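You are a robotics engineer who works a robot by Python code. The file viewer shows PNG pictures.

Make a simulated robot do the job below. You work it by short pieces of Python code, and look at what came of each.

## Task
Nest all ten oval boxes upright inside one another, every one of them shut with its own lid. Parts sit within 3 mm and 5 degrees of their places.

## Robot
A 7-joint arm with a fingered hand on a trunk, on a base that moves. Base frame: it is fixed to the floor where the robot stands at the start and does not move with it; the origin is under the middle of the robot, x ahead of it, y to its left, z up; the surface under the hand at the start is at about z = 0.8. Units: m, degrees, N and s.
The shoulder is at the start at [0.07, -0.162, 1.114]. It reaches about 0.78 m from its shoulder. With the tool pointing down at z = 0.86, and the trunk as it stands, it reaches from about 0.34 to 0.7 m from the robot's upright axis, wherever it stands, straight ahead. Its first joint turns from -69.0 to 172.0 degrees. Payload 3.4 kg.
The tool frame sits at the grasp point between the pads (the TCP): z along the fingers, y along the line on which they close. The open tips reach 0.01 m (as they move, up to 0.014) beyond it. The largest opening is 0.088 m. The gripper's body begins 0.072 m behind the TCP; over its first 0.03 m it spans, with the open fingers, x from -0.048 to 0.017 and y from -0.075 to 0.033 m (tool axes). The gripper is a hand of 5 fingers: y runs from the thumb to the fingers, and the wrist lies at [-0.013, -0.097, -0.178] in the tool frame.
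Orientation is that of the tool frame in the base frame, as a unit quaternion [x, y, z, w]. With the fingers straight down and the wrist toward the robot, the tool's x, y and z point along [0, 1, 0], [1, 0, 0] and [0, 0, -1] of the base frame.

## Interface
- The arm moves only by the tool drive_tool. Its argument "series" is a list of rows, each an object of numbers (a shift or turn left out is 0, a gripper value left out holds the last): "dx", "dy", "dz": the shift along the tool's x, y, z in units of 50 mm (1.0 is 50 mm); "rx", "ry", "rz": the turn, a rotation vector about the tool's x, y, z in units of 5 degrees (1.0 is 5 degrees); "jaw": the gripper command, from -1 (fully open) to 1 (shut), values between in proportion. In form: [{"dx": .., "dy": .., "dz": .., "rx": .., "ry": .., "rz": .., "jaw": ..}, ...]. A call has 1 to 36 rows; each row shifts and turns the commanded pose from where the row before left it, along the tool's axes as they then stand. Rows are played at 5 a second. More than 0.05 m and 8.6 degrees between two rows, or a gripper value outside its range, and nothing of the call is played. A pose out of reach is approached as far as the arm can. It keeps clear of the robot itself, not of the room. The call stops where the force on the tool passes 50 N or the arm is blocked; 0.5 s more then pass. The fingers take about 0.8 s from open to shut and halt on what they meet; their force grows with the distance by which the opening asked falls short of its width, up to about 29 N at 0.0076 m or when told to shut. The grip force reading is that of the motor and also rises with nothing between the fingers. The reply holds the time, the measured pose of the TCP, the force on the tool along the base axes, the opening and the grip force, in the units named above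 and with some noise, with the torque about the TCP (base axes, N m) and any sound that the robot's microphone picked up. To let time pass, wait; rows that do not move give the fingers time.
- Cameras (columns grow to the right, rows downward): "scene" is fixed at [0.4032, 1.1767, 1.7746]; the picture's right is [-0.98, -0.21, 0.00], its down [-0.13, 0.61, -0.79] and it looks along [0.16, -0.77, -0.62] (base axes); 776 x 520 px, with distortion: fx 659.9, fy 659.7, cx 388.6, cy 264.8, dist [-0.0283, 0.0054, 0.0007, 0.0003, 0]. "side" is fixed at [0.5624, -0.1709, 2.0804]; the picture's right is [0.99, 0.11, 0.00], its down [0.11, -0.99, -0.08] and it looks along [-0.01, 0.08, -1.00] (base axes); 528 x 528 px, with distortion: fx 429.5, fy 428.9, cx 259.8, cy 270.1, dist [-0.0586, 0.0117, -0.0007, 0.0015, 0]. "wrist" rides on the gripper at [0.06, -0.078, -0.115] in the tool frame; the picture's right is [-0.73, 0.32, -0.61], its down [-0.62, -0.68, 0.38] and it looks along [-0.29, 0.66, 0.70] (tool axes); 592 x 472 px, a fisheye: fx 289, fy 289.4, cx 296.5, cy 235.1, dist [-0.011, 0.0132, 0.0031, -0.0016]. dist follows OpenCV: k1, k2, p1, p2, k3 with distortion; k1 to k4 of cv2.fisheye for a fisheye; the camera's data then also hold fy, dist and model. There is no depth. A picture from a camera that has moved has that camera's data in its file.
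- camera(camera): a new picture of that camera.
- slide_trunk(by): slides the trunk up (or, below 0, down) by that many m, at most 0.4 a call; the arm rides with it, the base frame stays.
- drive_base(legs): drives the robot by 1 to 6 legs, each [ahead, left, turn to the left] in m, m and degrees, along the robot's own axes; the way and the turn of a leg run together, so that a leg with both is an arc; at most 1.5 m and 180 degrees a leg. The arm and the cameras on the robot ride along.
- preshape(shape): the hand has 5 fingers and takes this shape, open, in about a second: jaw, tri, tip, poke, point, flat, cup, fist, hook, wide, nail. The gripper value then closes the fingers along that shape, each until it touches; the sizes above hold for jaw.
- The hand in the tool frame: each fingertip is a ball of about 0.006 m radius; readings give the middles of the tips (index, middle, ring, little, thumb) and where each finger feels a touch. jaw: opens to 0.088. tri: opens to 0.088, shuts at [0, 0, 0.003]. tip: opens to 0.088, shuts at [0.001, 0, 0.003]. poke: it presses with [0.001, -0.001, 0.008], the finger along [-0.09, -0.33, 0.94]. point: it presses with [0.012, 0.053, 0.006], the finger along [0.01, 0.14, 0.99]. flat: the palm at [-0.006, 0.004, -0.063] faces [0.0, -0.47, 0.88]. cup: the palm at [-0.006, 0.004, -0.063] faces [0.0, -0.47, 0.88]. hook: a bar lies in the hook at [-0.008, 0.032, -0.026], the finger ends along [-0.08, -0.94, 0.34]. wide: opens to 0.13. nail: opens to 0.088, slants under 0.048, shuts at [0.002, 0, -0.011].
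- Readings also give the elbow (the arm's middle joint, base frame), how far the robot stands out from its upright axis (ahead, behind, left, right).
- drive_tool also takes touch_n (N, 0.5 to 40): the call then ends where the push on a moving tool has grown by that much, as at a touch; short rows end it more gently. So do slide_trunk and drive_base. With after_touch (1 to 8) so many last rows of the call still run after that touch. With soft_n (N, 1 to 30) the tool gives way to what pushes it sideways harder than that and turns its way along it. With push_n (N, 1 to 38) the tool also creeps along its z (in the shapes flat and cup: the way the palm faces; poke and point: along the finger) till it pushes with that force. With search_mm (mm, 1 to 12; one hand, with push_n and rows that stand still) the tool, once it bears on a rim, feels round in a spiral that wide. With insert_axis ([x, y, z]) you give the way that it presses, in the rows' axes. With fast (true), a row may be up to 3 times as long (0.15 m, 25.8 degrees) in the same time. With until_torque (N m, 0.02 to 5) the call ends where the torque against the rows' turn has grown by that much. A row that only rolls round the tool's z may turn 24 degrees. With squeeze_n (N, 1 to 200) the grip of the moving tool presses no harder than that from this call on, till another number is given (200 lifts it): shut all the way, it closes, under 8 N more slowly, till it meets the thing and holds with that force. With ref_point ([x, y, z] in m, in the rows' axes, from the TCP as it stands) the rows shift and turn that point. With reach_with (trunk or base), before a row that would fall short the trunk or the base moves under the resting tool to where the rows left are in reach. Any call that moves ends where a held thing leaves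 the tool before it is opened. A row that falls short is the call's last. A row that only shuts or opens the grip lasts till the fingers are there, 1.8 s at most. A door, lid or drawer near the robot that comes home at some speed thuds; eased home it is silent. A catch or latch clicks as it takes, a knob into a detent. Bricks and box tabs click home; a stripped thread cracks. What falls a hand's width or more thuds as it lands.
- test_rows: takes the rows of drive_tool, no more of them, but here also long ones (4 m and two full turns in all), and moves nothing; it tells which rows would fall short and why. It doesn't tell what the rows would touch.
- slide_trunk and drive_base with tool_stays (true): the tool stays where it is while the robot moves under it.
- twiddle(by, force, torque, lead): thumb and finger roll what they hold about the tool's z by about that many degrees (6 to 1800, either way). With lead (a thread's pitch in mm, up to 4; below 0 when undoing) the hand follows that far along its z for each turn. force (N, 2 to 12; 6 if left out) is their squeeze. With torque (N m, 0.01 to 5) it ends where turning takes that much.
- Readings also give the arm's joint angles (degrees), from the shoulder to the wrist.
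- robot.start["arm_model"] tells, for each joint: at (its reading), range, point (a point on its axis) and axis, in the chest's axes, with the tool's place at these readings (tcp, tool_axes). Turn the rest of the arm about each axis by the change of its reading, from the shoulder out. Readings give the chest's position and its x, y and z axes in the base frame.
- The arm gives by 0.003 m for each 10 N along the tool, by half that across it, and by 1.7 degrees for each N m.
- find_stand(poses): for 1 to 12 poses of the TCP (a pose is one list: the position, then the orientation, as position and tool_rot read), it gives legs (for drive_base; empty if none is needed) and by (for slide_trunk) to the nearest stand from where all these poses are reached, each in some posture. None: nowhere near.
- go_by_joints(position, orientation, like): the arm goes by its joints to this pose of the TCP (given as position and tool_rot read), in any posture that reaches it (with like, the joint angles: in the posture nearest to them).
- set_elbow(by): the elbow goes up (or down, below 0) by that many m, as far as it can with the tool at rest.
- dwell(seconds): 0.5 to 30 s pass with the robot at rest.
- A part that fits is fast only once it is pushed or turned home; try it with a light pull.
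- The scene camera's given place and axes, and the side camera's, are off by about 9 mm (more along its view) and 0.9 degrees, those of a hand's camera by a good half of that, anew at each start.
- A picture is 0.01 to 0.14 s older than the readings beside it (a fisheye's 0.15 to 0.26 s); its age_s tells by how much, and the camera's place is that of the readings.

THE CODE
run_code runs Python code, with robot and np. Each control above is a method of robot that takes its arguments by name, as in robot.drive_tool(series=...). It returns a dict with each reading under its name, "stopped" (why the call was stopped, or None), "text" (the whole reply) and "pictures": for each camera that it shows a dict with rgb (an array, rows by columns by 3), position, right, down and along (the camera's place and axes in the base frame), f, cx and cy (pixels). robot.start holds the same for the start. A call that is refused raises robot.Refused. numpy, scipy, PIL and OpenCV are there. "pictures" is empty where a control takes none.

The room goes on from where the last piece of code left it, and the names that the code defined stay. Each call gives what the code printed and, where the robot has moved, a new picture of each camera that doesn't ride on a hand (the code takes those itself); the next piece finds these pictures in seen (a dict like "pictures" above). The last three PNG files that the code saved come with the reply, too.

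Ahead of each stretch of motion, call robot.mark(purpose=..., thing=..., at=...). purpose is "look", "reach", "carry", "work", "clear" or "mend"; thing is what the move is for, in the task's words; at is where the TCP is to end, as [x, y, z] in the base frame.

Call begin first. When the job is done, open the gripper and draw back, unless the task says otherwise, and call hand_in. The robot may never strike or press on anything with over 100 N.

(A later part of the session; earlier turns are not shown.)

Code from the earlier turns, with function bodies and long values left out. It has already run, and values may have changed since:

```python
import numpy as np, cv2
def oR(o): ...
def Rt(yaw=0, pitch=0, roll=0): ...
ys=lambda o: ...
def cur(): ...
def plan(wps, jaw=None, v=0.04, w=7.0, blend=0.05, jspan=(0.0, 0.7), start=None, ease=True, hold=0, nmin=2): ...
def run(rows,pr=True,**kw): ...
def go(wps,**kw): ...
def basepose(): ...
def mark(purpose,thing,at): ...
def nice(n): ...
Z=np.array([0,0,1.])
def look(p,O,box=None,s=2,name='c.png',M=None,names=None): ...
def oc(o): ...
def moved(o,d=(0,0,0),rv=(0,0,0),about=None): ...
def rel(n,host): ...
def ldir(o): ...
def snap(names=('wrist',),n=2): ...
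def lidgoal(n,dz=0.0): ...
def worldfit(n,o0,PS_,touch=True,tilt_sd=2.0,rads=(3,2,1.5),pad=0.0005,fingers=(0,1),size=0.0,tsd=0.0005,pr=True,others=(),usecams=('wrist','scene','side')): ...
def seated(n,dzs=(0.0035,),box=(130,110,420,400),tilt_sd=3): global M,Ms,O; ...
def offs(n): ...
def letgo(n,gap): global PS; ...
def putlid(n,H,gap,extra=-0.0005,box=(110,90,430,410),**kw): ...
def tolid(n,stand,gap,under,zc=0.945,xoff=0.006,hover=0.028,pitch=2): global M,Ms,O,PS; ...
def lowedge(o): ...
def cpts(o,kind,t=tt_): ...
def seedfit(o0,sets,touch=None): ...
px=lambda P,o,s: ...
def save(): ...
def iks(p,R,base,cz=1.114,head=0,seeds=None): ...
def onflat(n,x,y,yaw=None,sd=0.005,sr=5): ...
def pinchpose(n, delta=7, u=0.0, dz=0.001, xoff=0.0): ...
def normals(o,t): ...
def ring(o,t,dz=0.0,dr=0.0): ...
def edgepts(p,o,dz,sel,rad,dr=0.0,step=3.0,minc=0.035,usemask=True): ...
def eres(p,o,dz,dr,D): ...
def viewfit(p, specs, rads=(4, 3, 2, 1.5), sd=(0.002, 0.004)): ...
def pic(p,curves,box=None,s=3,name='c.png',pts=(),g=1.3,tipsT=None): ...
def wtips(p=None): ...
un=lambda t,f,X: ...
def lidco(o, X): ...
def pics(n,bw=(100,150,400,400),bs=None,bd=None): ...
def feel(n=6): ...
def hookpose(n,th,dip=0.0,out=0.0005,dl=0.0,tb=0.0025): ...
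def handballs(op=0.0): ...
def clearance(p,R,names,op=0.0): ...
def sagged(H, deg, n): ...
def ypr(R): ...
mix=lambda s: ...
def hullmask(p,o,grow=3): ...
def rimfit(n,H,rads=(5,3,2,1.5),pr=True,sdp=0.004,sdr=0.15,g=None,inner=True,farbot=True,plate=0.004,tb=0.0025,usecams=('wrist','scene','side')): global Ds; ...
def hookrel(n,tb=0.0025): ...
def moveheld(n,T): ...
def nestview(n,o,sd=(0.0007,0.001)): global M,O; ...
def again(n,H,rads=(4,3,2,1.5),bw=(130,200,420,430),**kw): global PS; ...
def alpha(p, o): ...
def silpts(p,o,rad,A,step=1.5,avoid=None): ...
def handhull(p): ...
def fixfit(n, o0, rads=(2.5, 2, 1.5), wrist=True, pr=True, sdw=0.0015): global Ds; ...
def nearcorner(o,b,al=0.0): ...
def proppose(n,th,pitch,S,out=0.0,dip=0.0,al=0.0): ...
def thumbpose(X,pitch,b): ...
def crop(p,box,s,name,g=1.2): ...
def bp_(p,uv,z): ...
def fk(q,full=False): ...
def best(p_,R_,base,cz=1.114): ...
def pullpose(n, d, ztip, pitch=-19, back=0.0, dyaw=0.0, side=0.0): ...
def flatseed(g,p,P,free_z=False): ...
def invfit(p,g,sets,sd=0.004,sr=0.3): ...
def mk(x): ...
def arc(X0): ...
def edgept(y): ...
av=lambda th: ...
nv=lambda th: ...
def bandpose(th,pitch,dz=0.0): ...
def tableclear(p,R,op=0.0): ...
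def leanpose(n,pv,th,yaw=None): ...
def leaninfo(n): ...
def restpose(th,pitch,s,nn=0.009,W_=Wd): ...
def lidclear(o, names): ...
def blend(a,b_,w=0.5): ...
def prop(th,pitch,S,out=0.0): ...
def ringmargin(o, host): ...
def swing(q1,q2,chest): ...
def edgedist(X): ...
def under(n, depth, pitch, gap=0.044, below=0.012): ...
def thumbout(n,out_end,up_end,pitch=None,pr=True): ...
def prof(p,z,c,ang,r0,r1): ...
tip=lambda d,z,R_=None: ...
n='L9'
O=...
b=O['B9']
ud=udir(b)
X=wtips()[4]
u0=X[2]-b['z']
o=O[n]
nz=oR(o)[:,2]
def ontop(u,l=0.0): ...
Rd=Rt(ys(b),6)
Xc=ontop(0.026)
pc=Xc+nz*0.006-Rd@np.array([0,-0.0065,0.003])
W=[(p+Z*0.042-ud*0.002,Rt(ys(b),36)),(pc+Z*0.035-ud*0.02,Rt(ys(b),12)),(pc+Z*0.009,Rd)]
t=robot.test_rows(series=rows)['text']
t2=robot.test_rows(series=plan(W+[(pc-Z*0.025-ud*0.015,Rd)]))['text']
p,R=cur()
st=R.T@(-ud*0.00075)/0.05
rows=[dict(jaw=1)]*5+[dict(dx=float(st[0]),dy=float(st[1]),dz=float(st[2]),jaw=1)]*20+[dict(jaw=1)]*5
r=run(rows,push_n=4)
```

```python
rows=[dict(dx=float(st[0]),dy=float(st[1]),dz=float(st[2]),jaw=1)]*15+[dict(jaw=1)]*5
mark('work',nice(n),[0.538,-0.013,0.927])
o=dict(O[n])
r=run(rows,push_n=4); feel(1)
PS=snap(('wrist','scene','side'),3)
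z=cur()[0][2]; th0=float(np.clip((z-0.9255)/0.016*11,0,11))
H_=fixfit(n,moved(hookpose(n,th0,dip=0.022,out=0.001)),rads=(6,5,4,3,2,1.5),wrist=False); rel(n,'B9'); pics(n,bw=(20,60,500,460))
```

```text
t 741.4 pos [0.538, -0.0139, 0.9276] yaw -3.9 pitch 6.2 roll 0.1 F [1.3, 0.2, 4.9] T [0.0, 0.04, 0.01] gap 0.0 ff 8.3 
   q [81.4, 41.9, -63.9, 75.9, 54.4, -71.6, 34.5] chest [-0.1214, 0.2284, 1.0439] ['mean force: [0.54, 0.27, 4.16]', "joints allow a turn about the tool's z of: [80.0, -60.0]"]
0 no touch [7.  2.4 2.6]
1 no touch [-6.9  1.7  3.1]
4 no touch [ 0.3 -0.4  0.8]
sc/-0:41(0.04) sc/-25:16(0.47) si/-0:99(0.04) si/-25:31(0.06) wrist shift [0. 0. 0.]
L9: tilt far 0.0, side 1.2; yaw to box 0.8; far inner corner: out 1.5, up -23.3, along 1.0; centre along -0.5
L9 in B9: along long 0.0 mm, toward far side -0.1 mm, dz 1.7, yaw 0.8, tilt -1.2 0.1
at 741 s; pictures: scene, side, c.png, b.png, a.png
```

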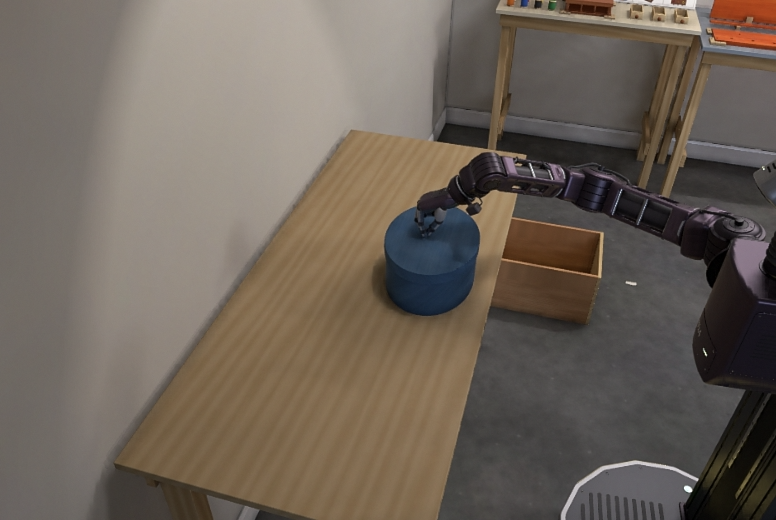

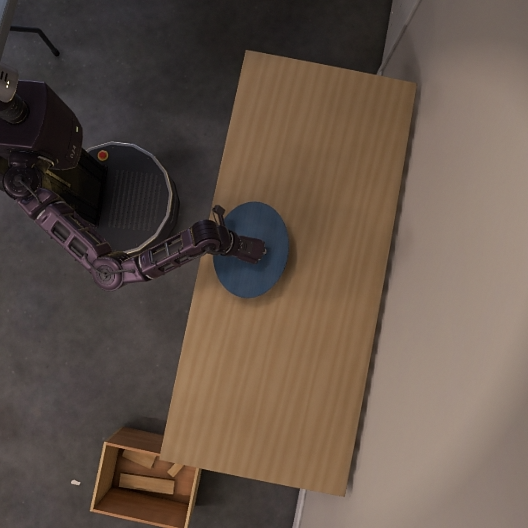

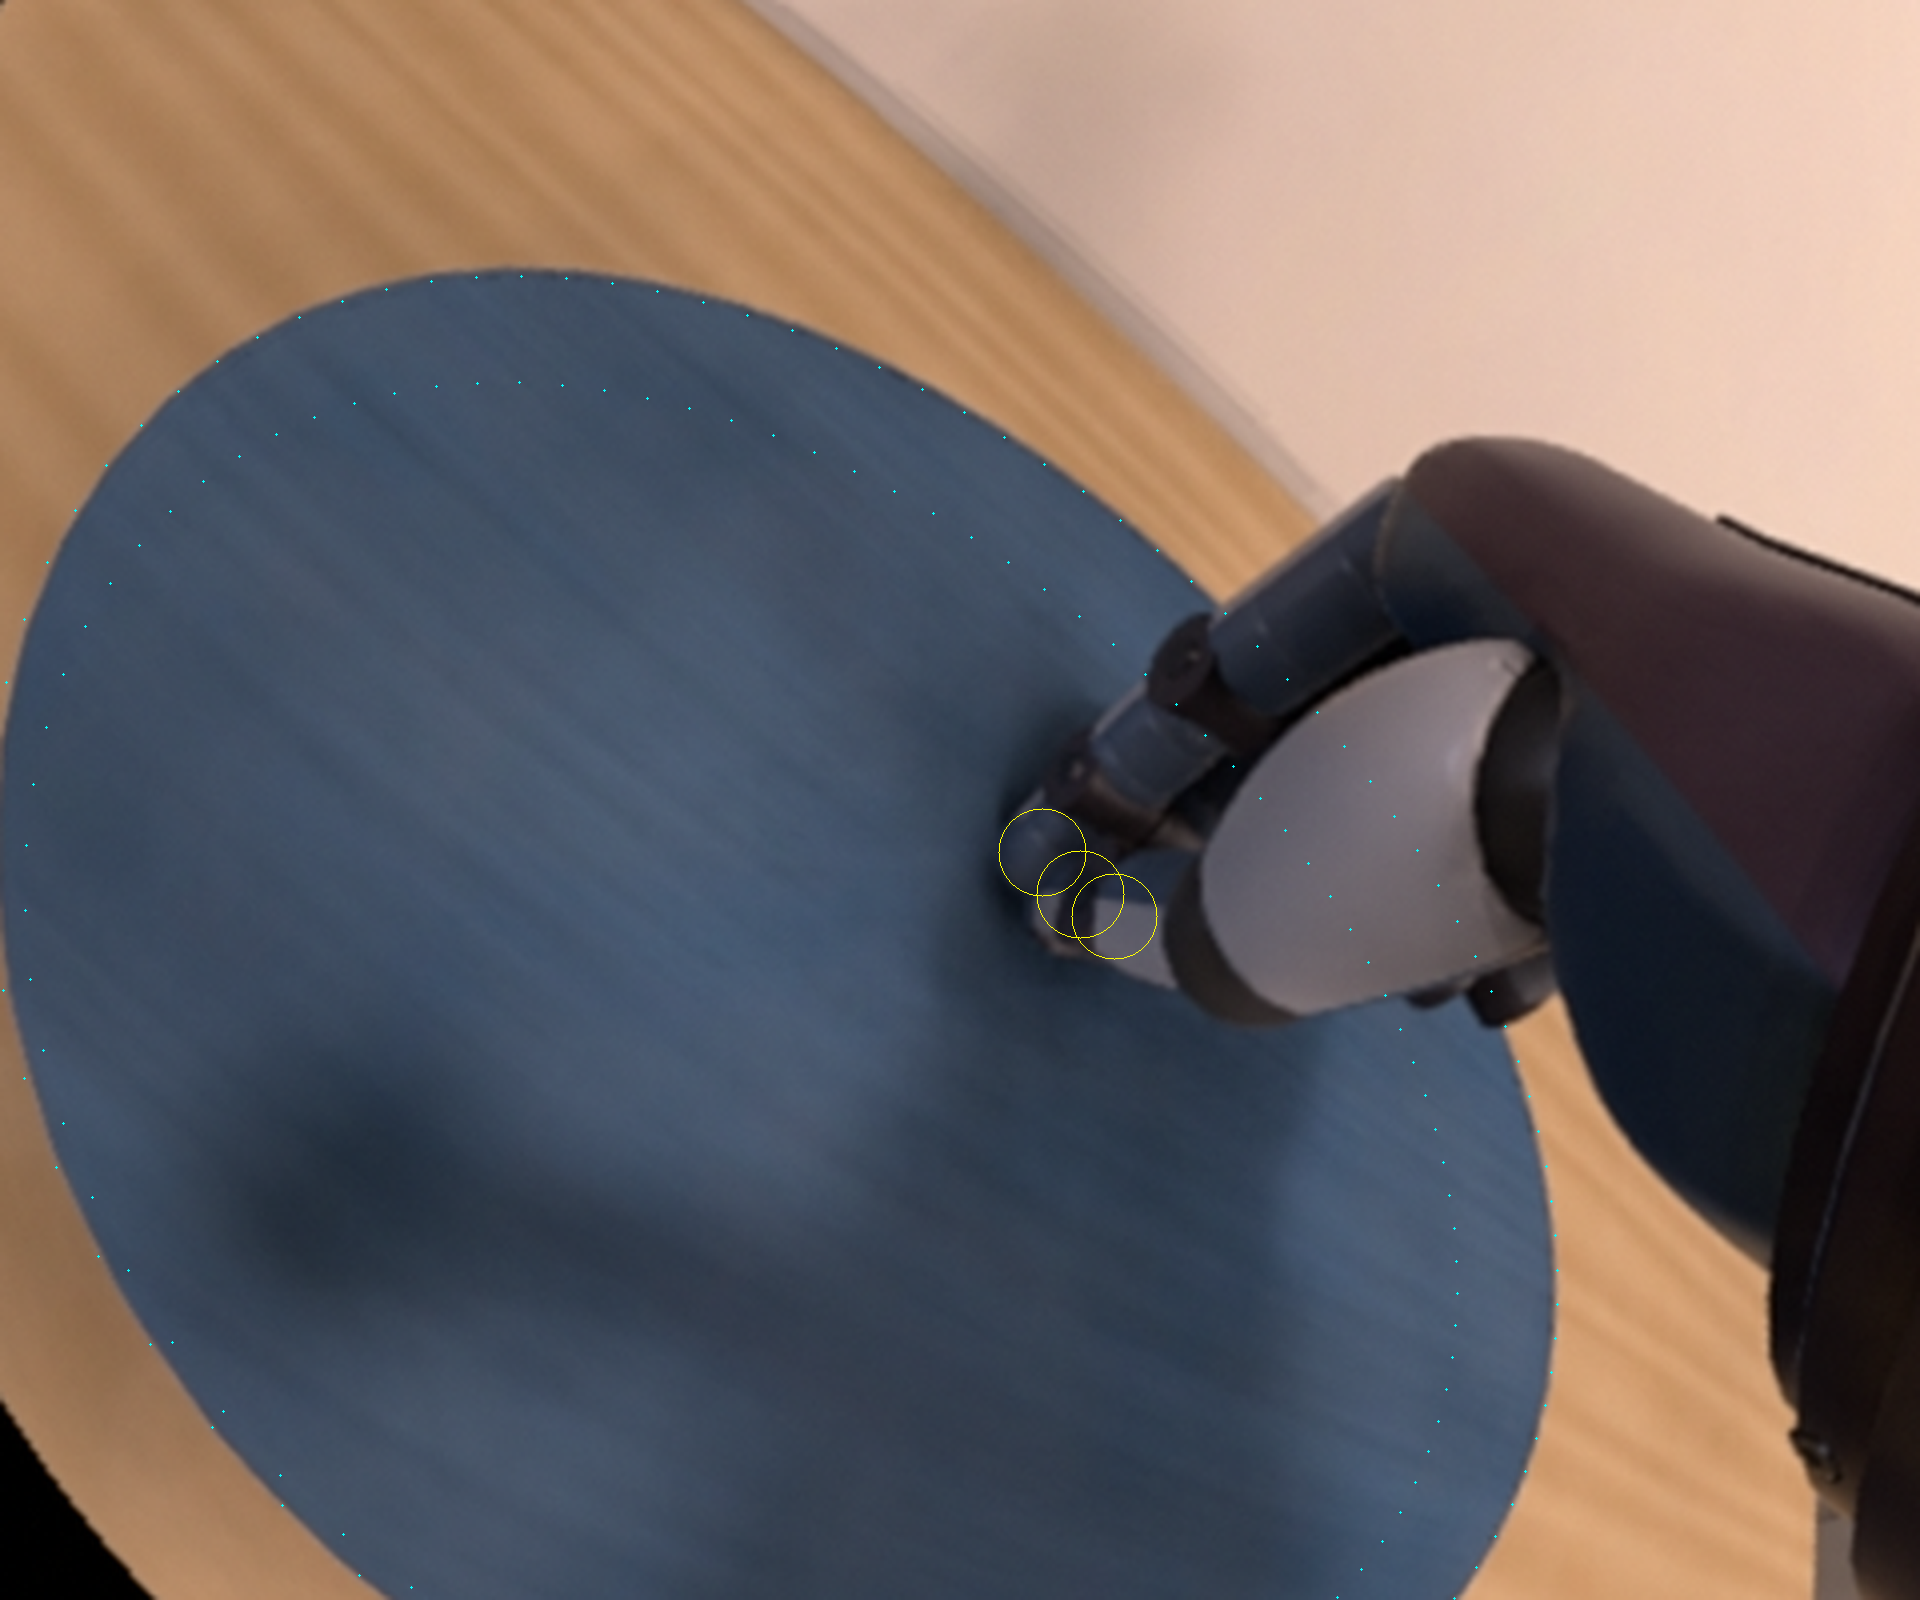

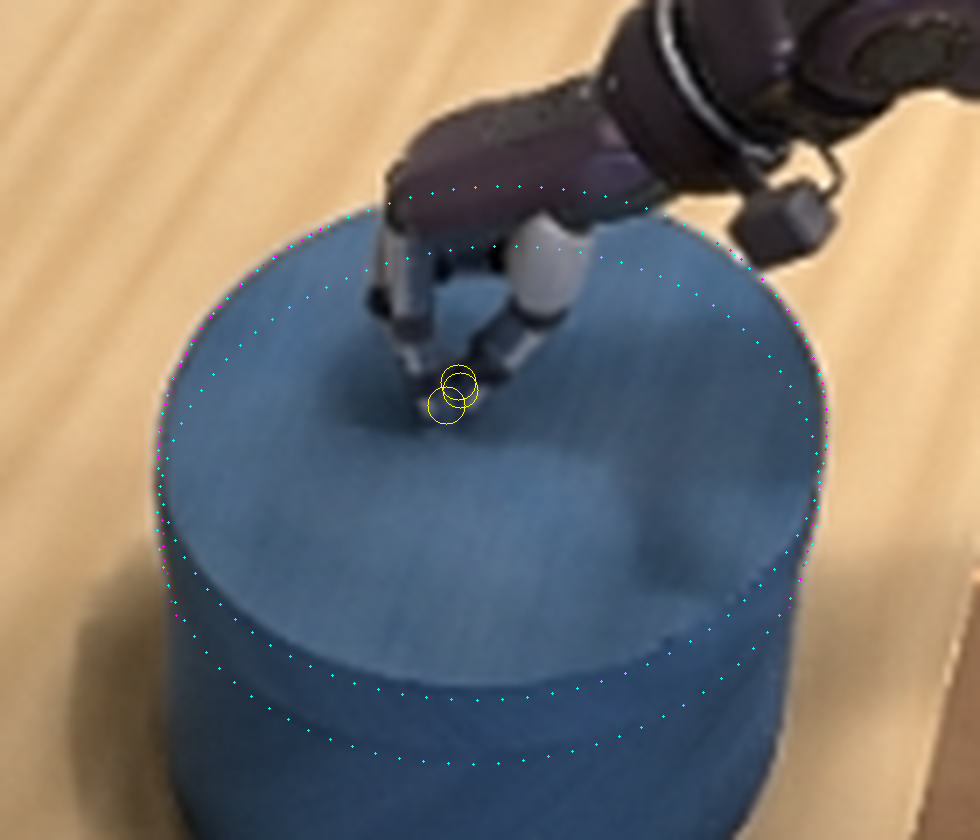

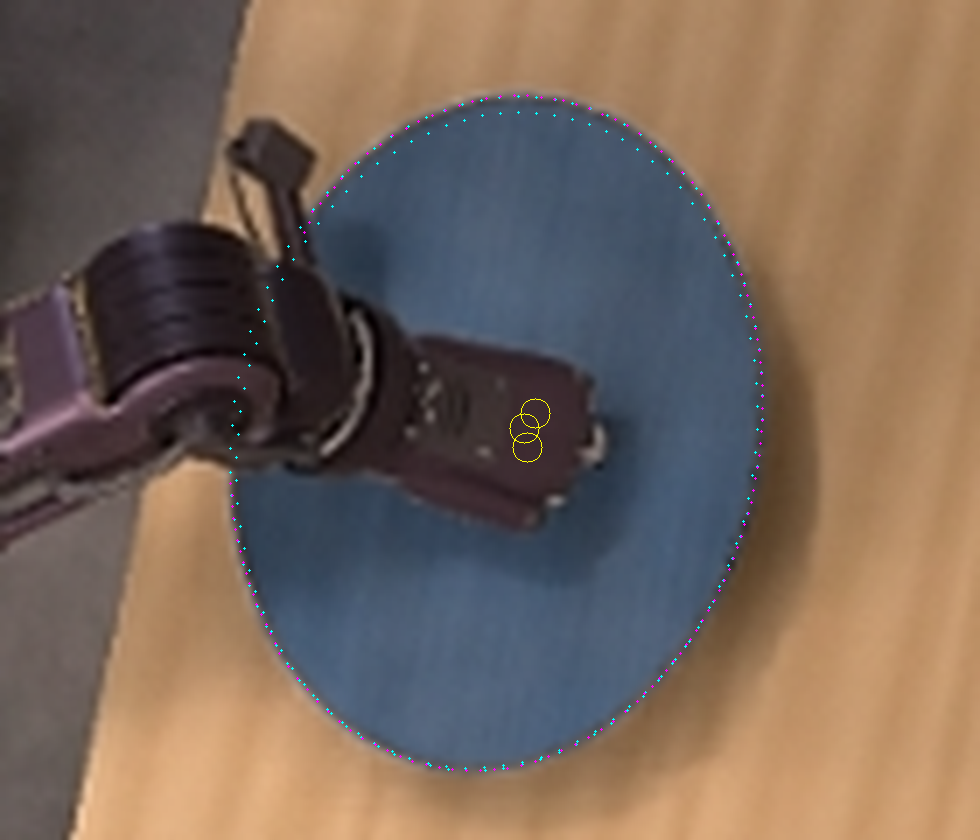

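```python
z0=cur()[0][2]
mark('work',nice(n),cur()[0])
r=run([dict(jaw=1)]*6,push_n=10); print('sank by',z0-cur()[0][2])
p,R=cur()
end=np.array([0.33,-0.02,1.03])
W=[(p+Z*0.035,R),(p+Z*0.085-ud*0.07,Rt(-4,14)),(end,Rt(-4,28))]
rows=plan(W,jaw=-1,jspan=(0.25,0.9),v=[0.012,0.025,0.03],w=5,blend=0.03,hold=3)
t=robot.test_rows(series=rows)['text']; print(len(rows),t[:300])
if t.startswith('every row is in reach'):
    mark('clear',nice(n),end)
    r=run(rows)
    PS=snap(('wrist','scene','side'),8)
    o,_,Ms=worldfit(n,dict(lidgoal(n),z=O['B9']['z']+0.0035),PS,touch=False,tilt_sd=3,others=[],rads=(3,2,1.5,1.5)); O[n]=o; rel(n,'B9')
    look(PS[0],O,None,2,'c.png',Ms,names=[n]); crop(PS[1],(370,195,495,325),8,'b.png',1.7); crop(PS[2],(200,190,302,310),8,'d.png',1.6)
```

```text
t 742.8 pos [0.5378, -0.0138, 0.9274] yaw -3.7 pitch 6.6 roll 0.3 F [0.7, -1.5, 9.9] T [-0.04, 0.01, 0.02] gap 0.0 ff 8.2 
   q [81.2, 41.9, -63.8, 75.9, 54.2, -71.3, 34.6] chest [-0.1229, 0.2294, 1.0449] ['mean force: [1.43, -0.34, 8.5]', "joints allow a turn about the tool's z of: [80.0, -60.0]"]
sank by 0.00019999999999997797
16 every row is in reach
fingertips at the last pose, as now bent (base frame): [[0.336, -0.012, 1.025], [0.333, -0.027, 1.024], [0.301, -0.038, 1.073], [0.297, -0.047, 1.076], [0.331, -0.018, 1.025]]
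t 746.0 pos [0.3319, -0.019, 1.026] yaw -4.4 pitch 27.5 roll -0.1 F [1.3, -0.5, 0.5] T [0.0, 0.02, 0.01] gap 0.081 ff 0.1 
   q [103.3, 79.0, -78.0, 140.3, 51.9, -77.3, 67.7] chest [-0.1229, 0.2283, 1.0429] ['mean force: [-0.46, 0.09, 0.17]', "joints allow a turn about the tool's z of: [0.0, -140.0]"]
wr/top:130(0.17) wr/bot:39(0.21) sc/top:125(0.26) sc/bot:16(0.15) si/top:117(0.06) touch  H [ 20.1 121.7 185.7] sd [0.1 0.1 0.1 0.9 0.8 3.1 0.  0.  0. ]
L9 x 0.5273 y -0.0139 z 0.9178 yaw 86.5  len 270.2 wid 208.0 h 25.0 tilt 0.0 0.0
L9 in B9: along long -0.8 mm, toward far side 0.3 mm, dz 4.3, yaw 0.5, tilt 0.0 0.0
at 758 s; pictures: scene, side, c.png, b.png, d.png
```

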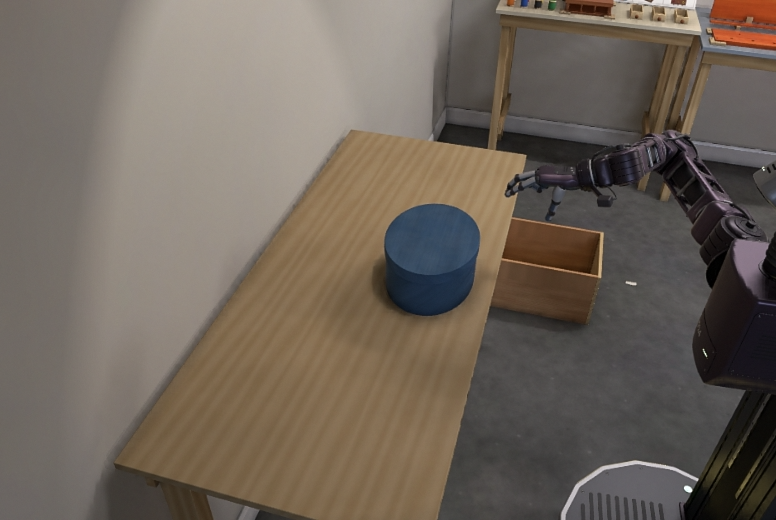

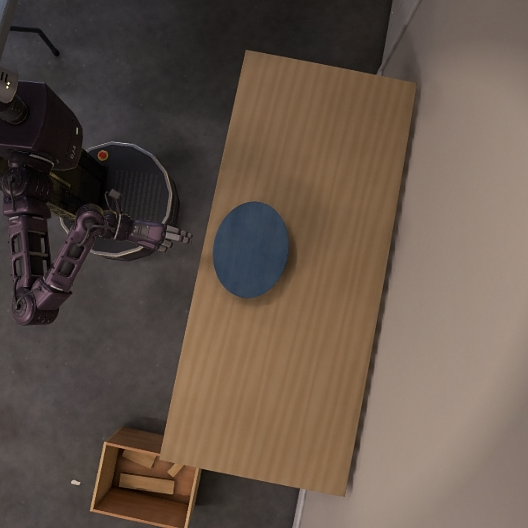

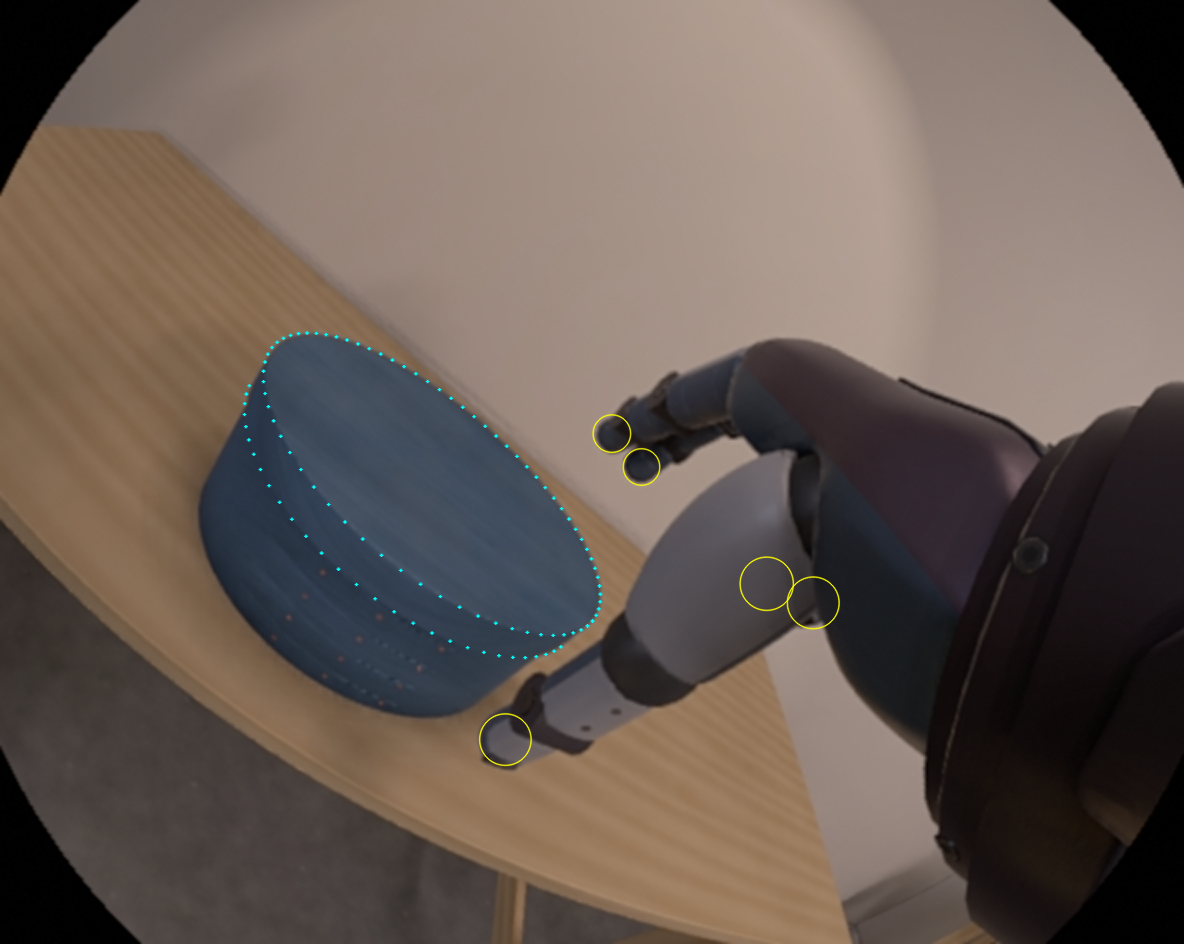

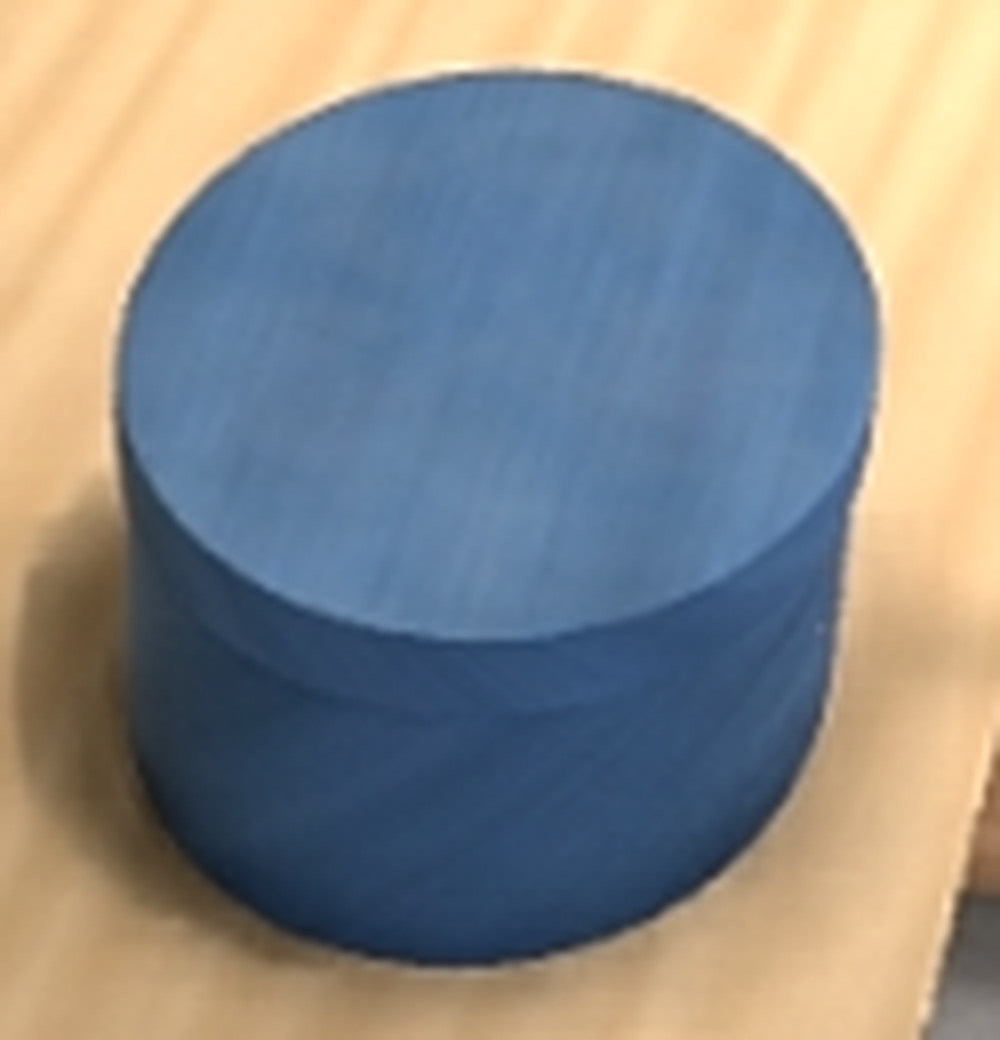

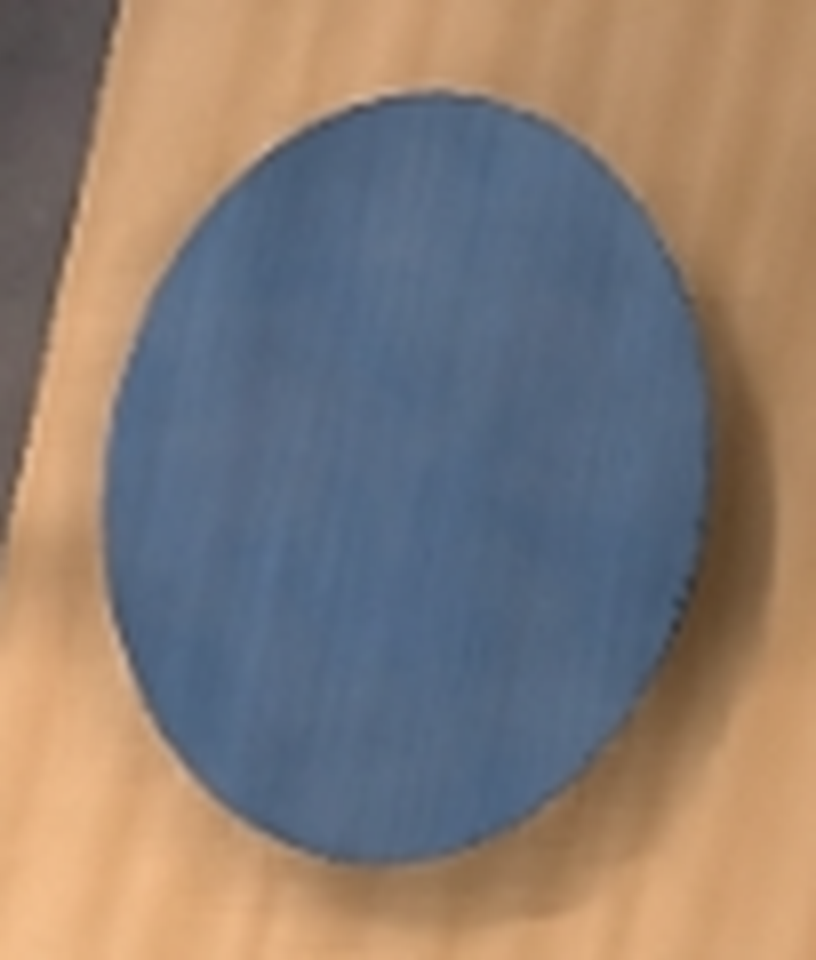

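```python
from PIL import Image
for cam,nm in (('scene','b.png'),('side','d.png')):
    a=robot.start['pictures'][cam]['rgb']; c=robot.camera(camera=cam)['pictures'][cam]['rgb']
    Image.fromarray(np.hstack([a,c]).astype(np.uint8)).save(nm)
save()
```

```text
at 761 s; pictures: b.png, d.png
```

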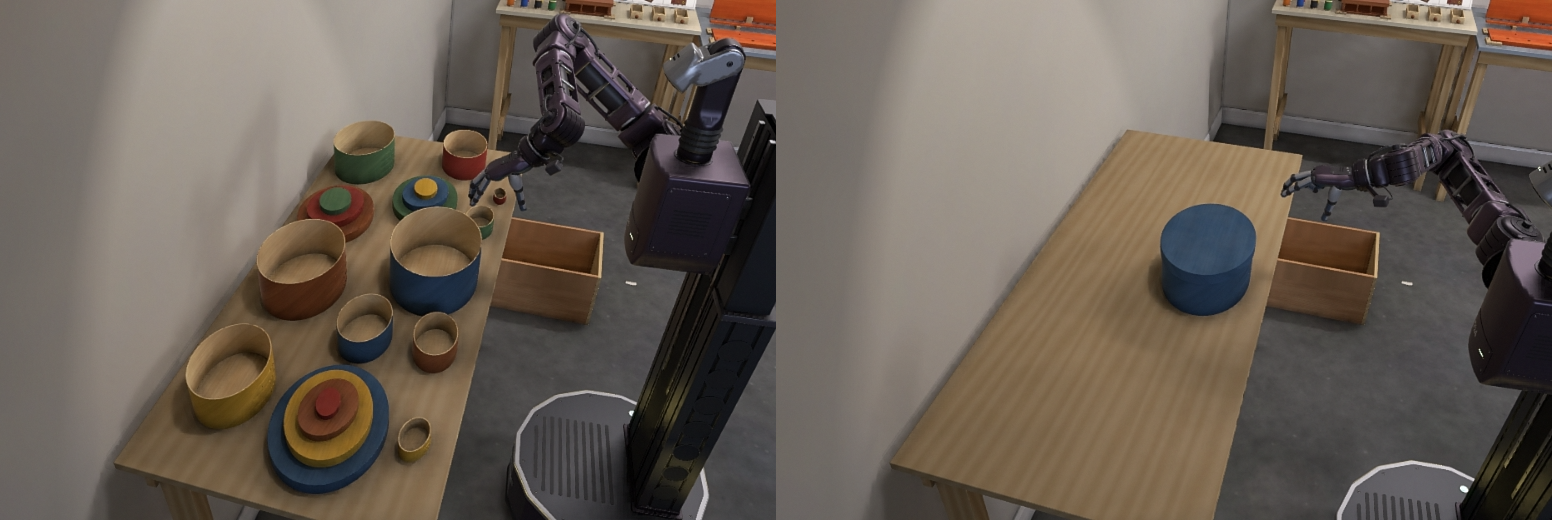

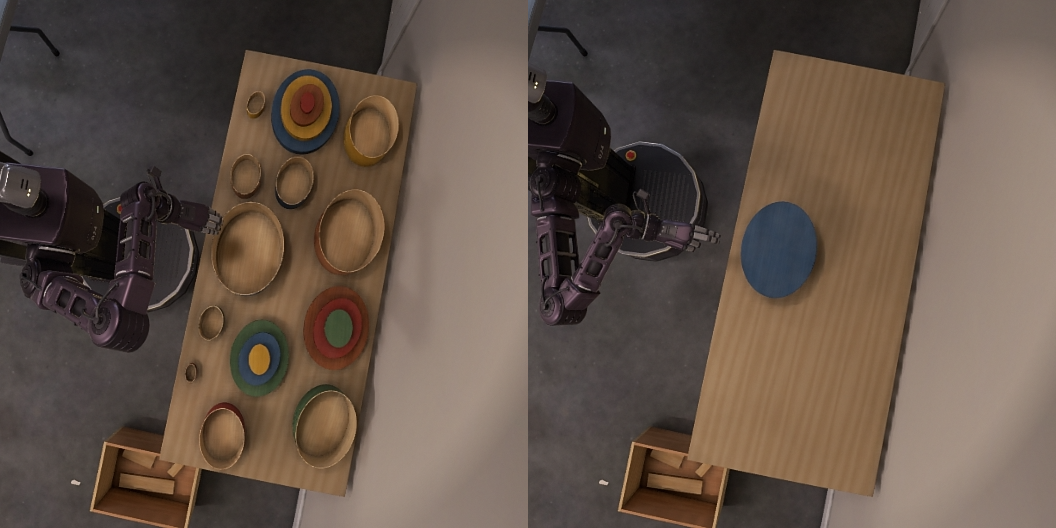

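Request:
hand_in()

```text
Handed in.
```

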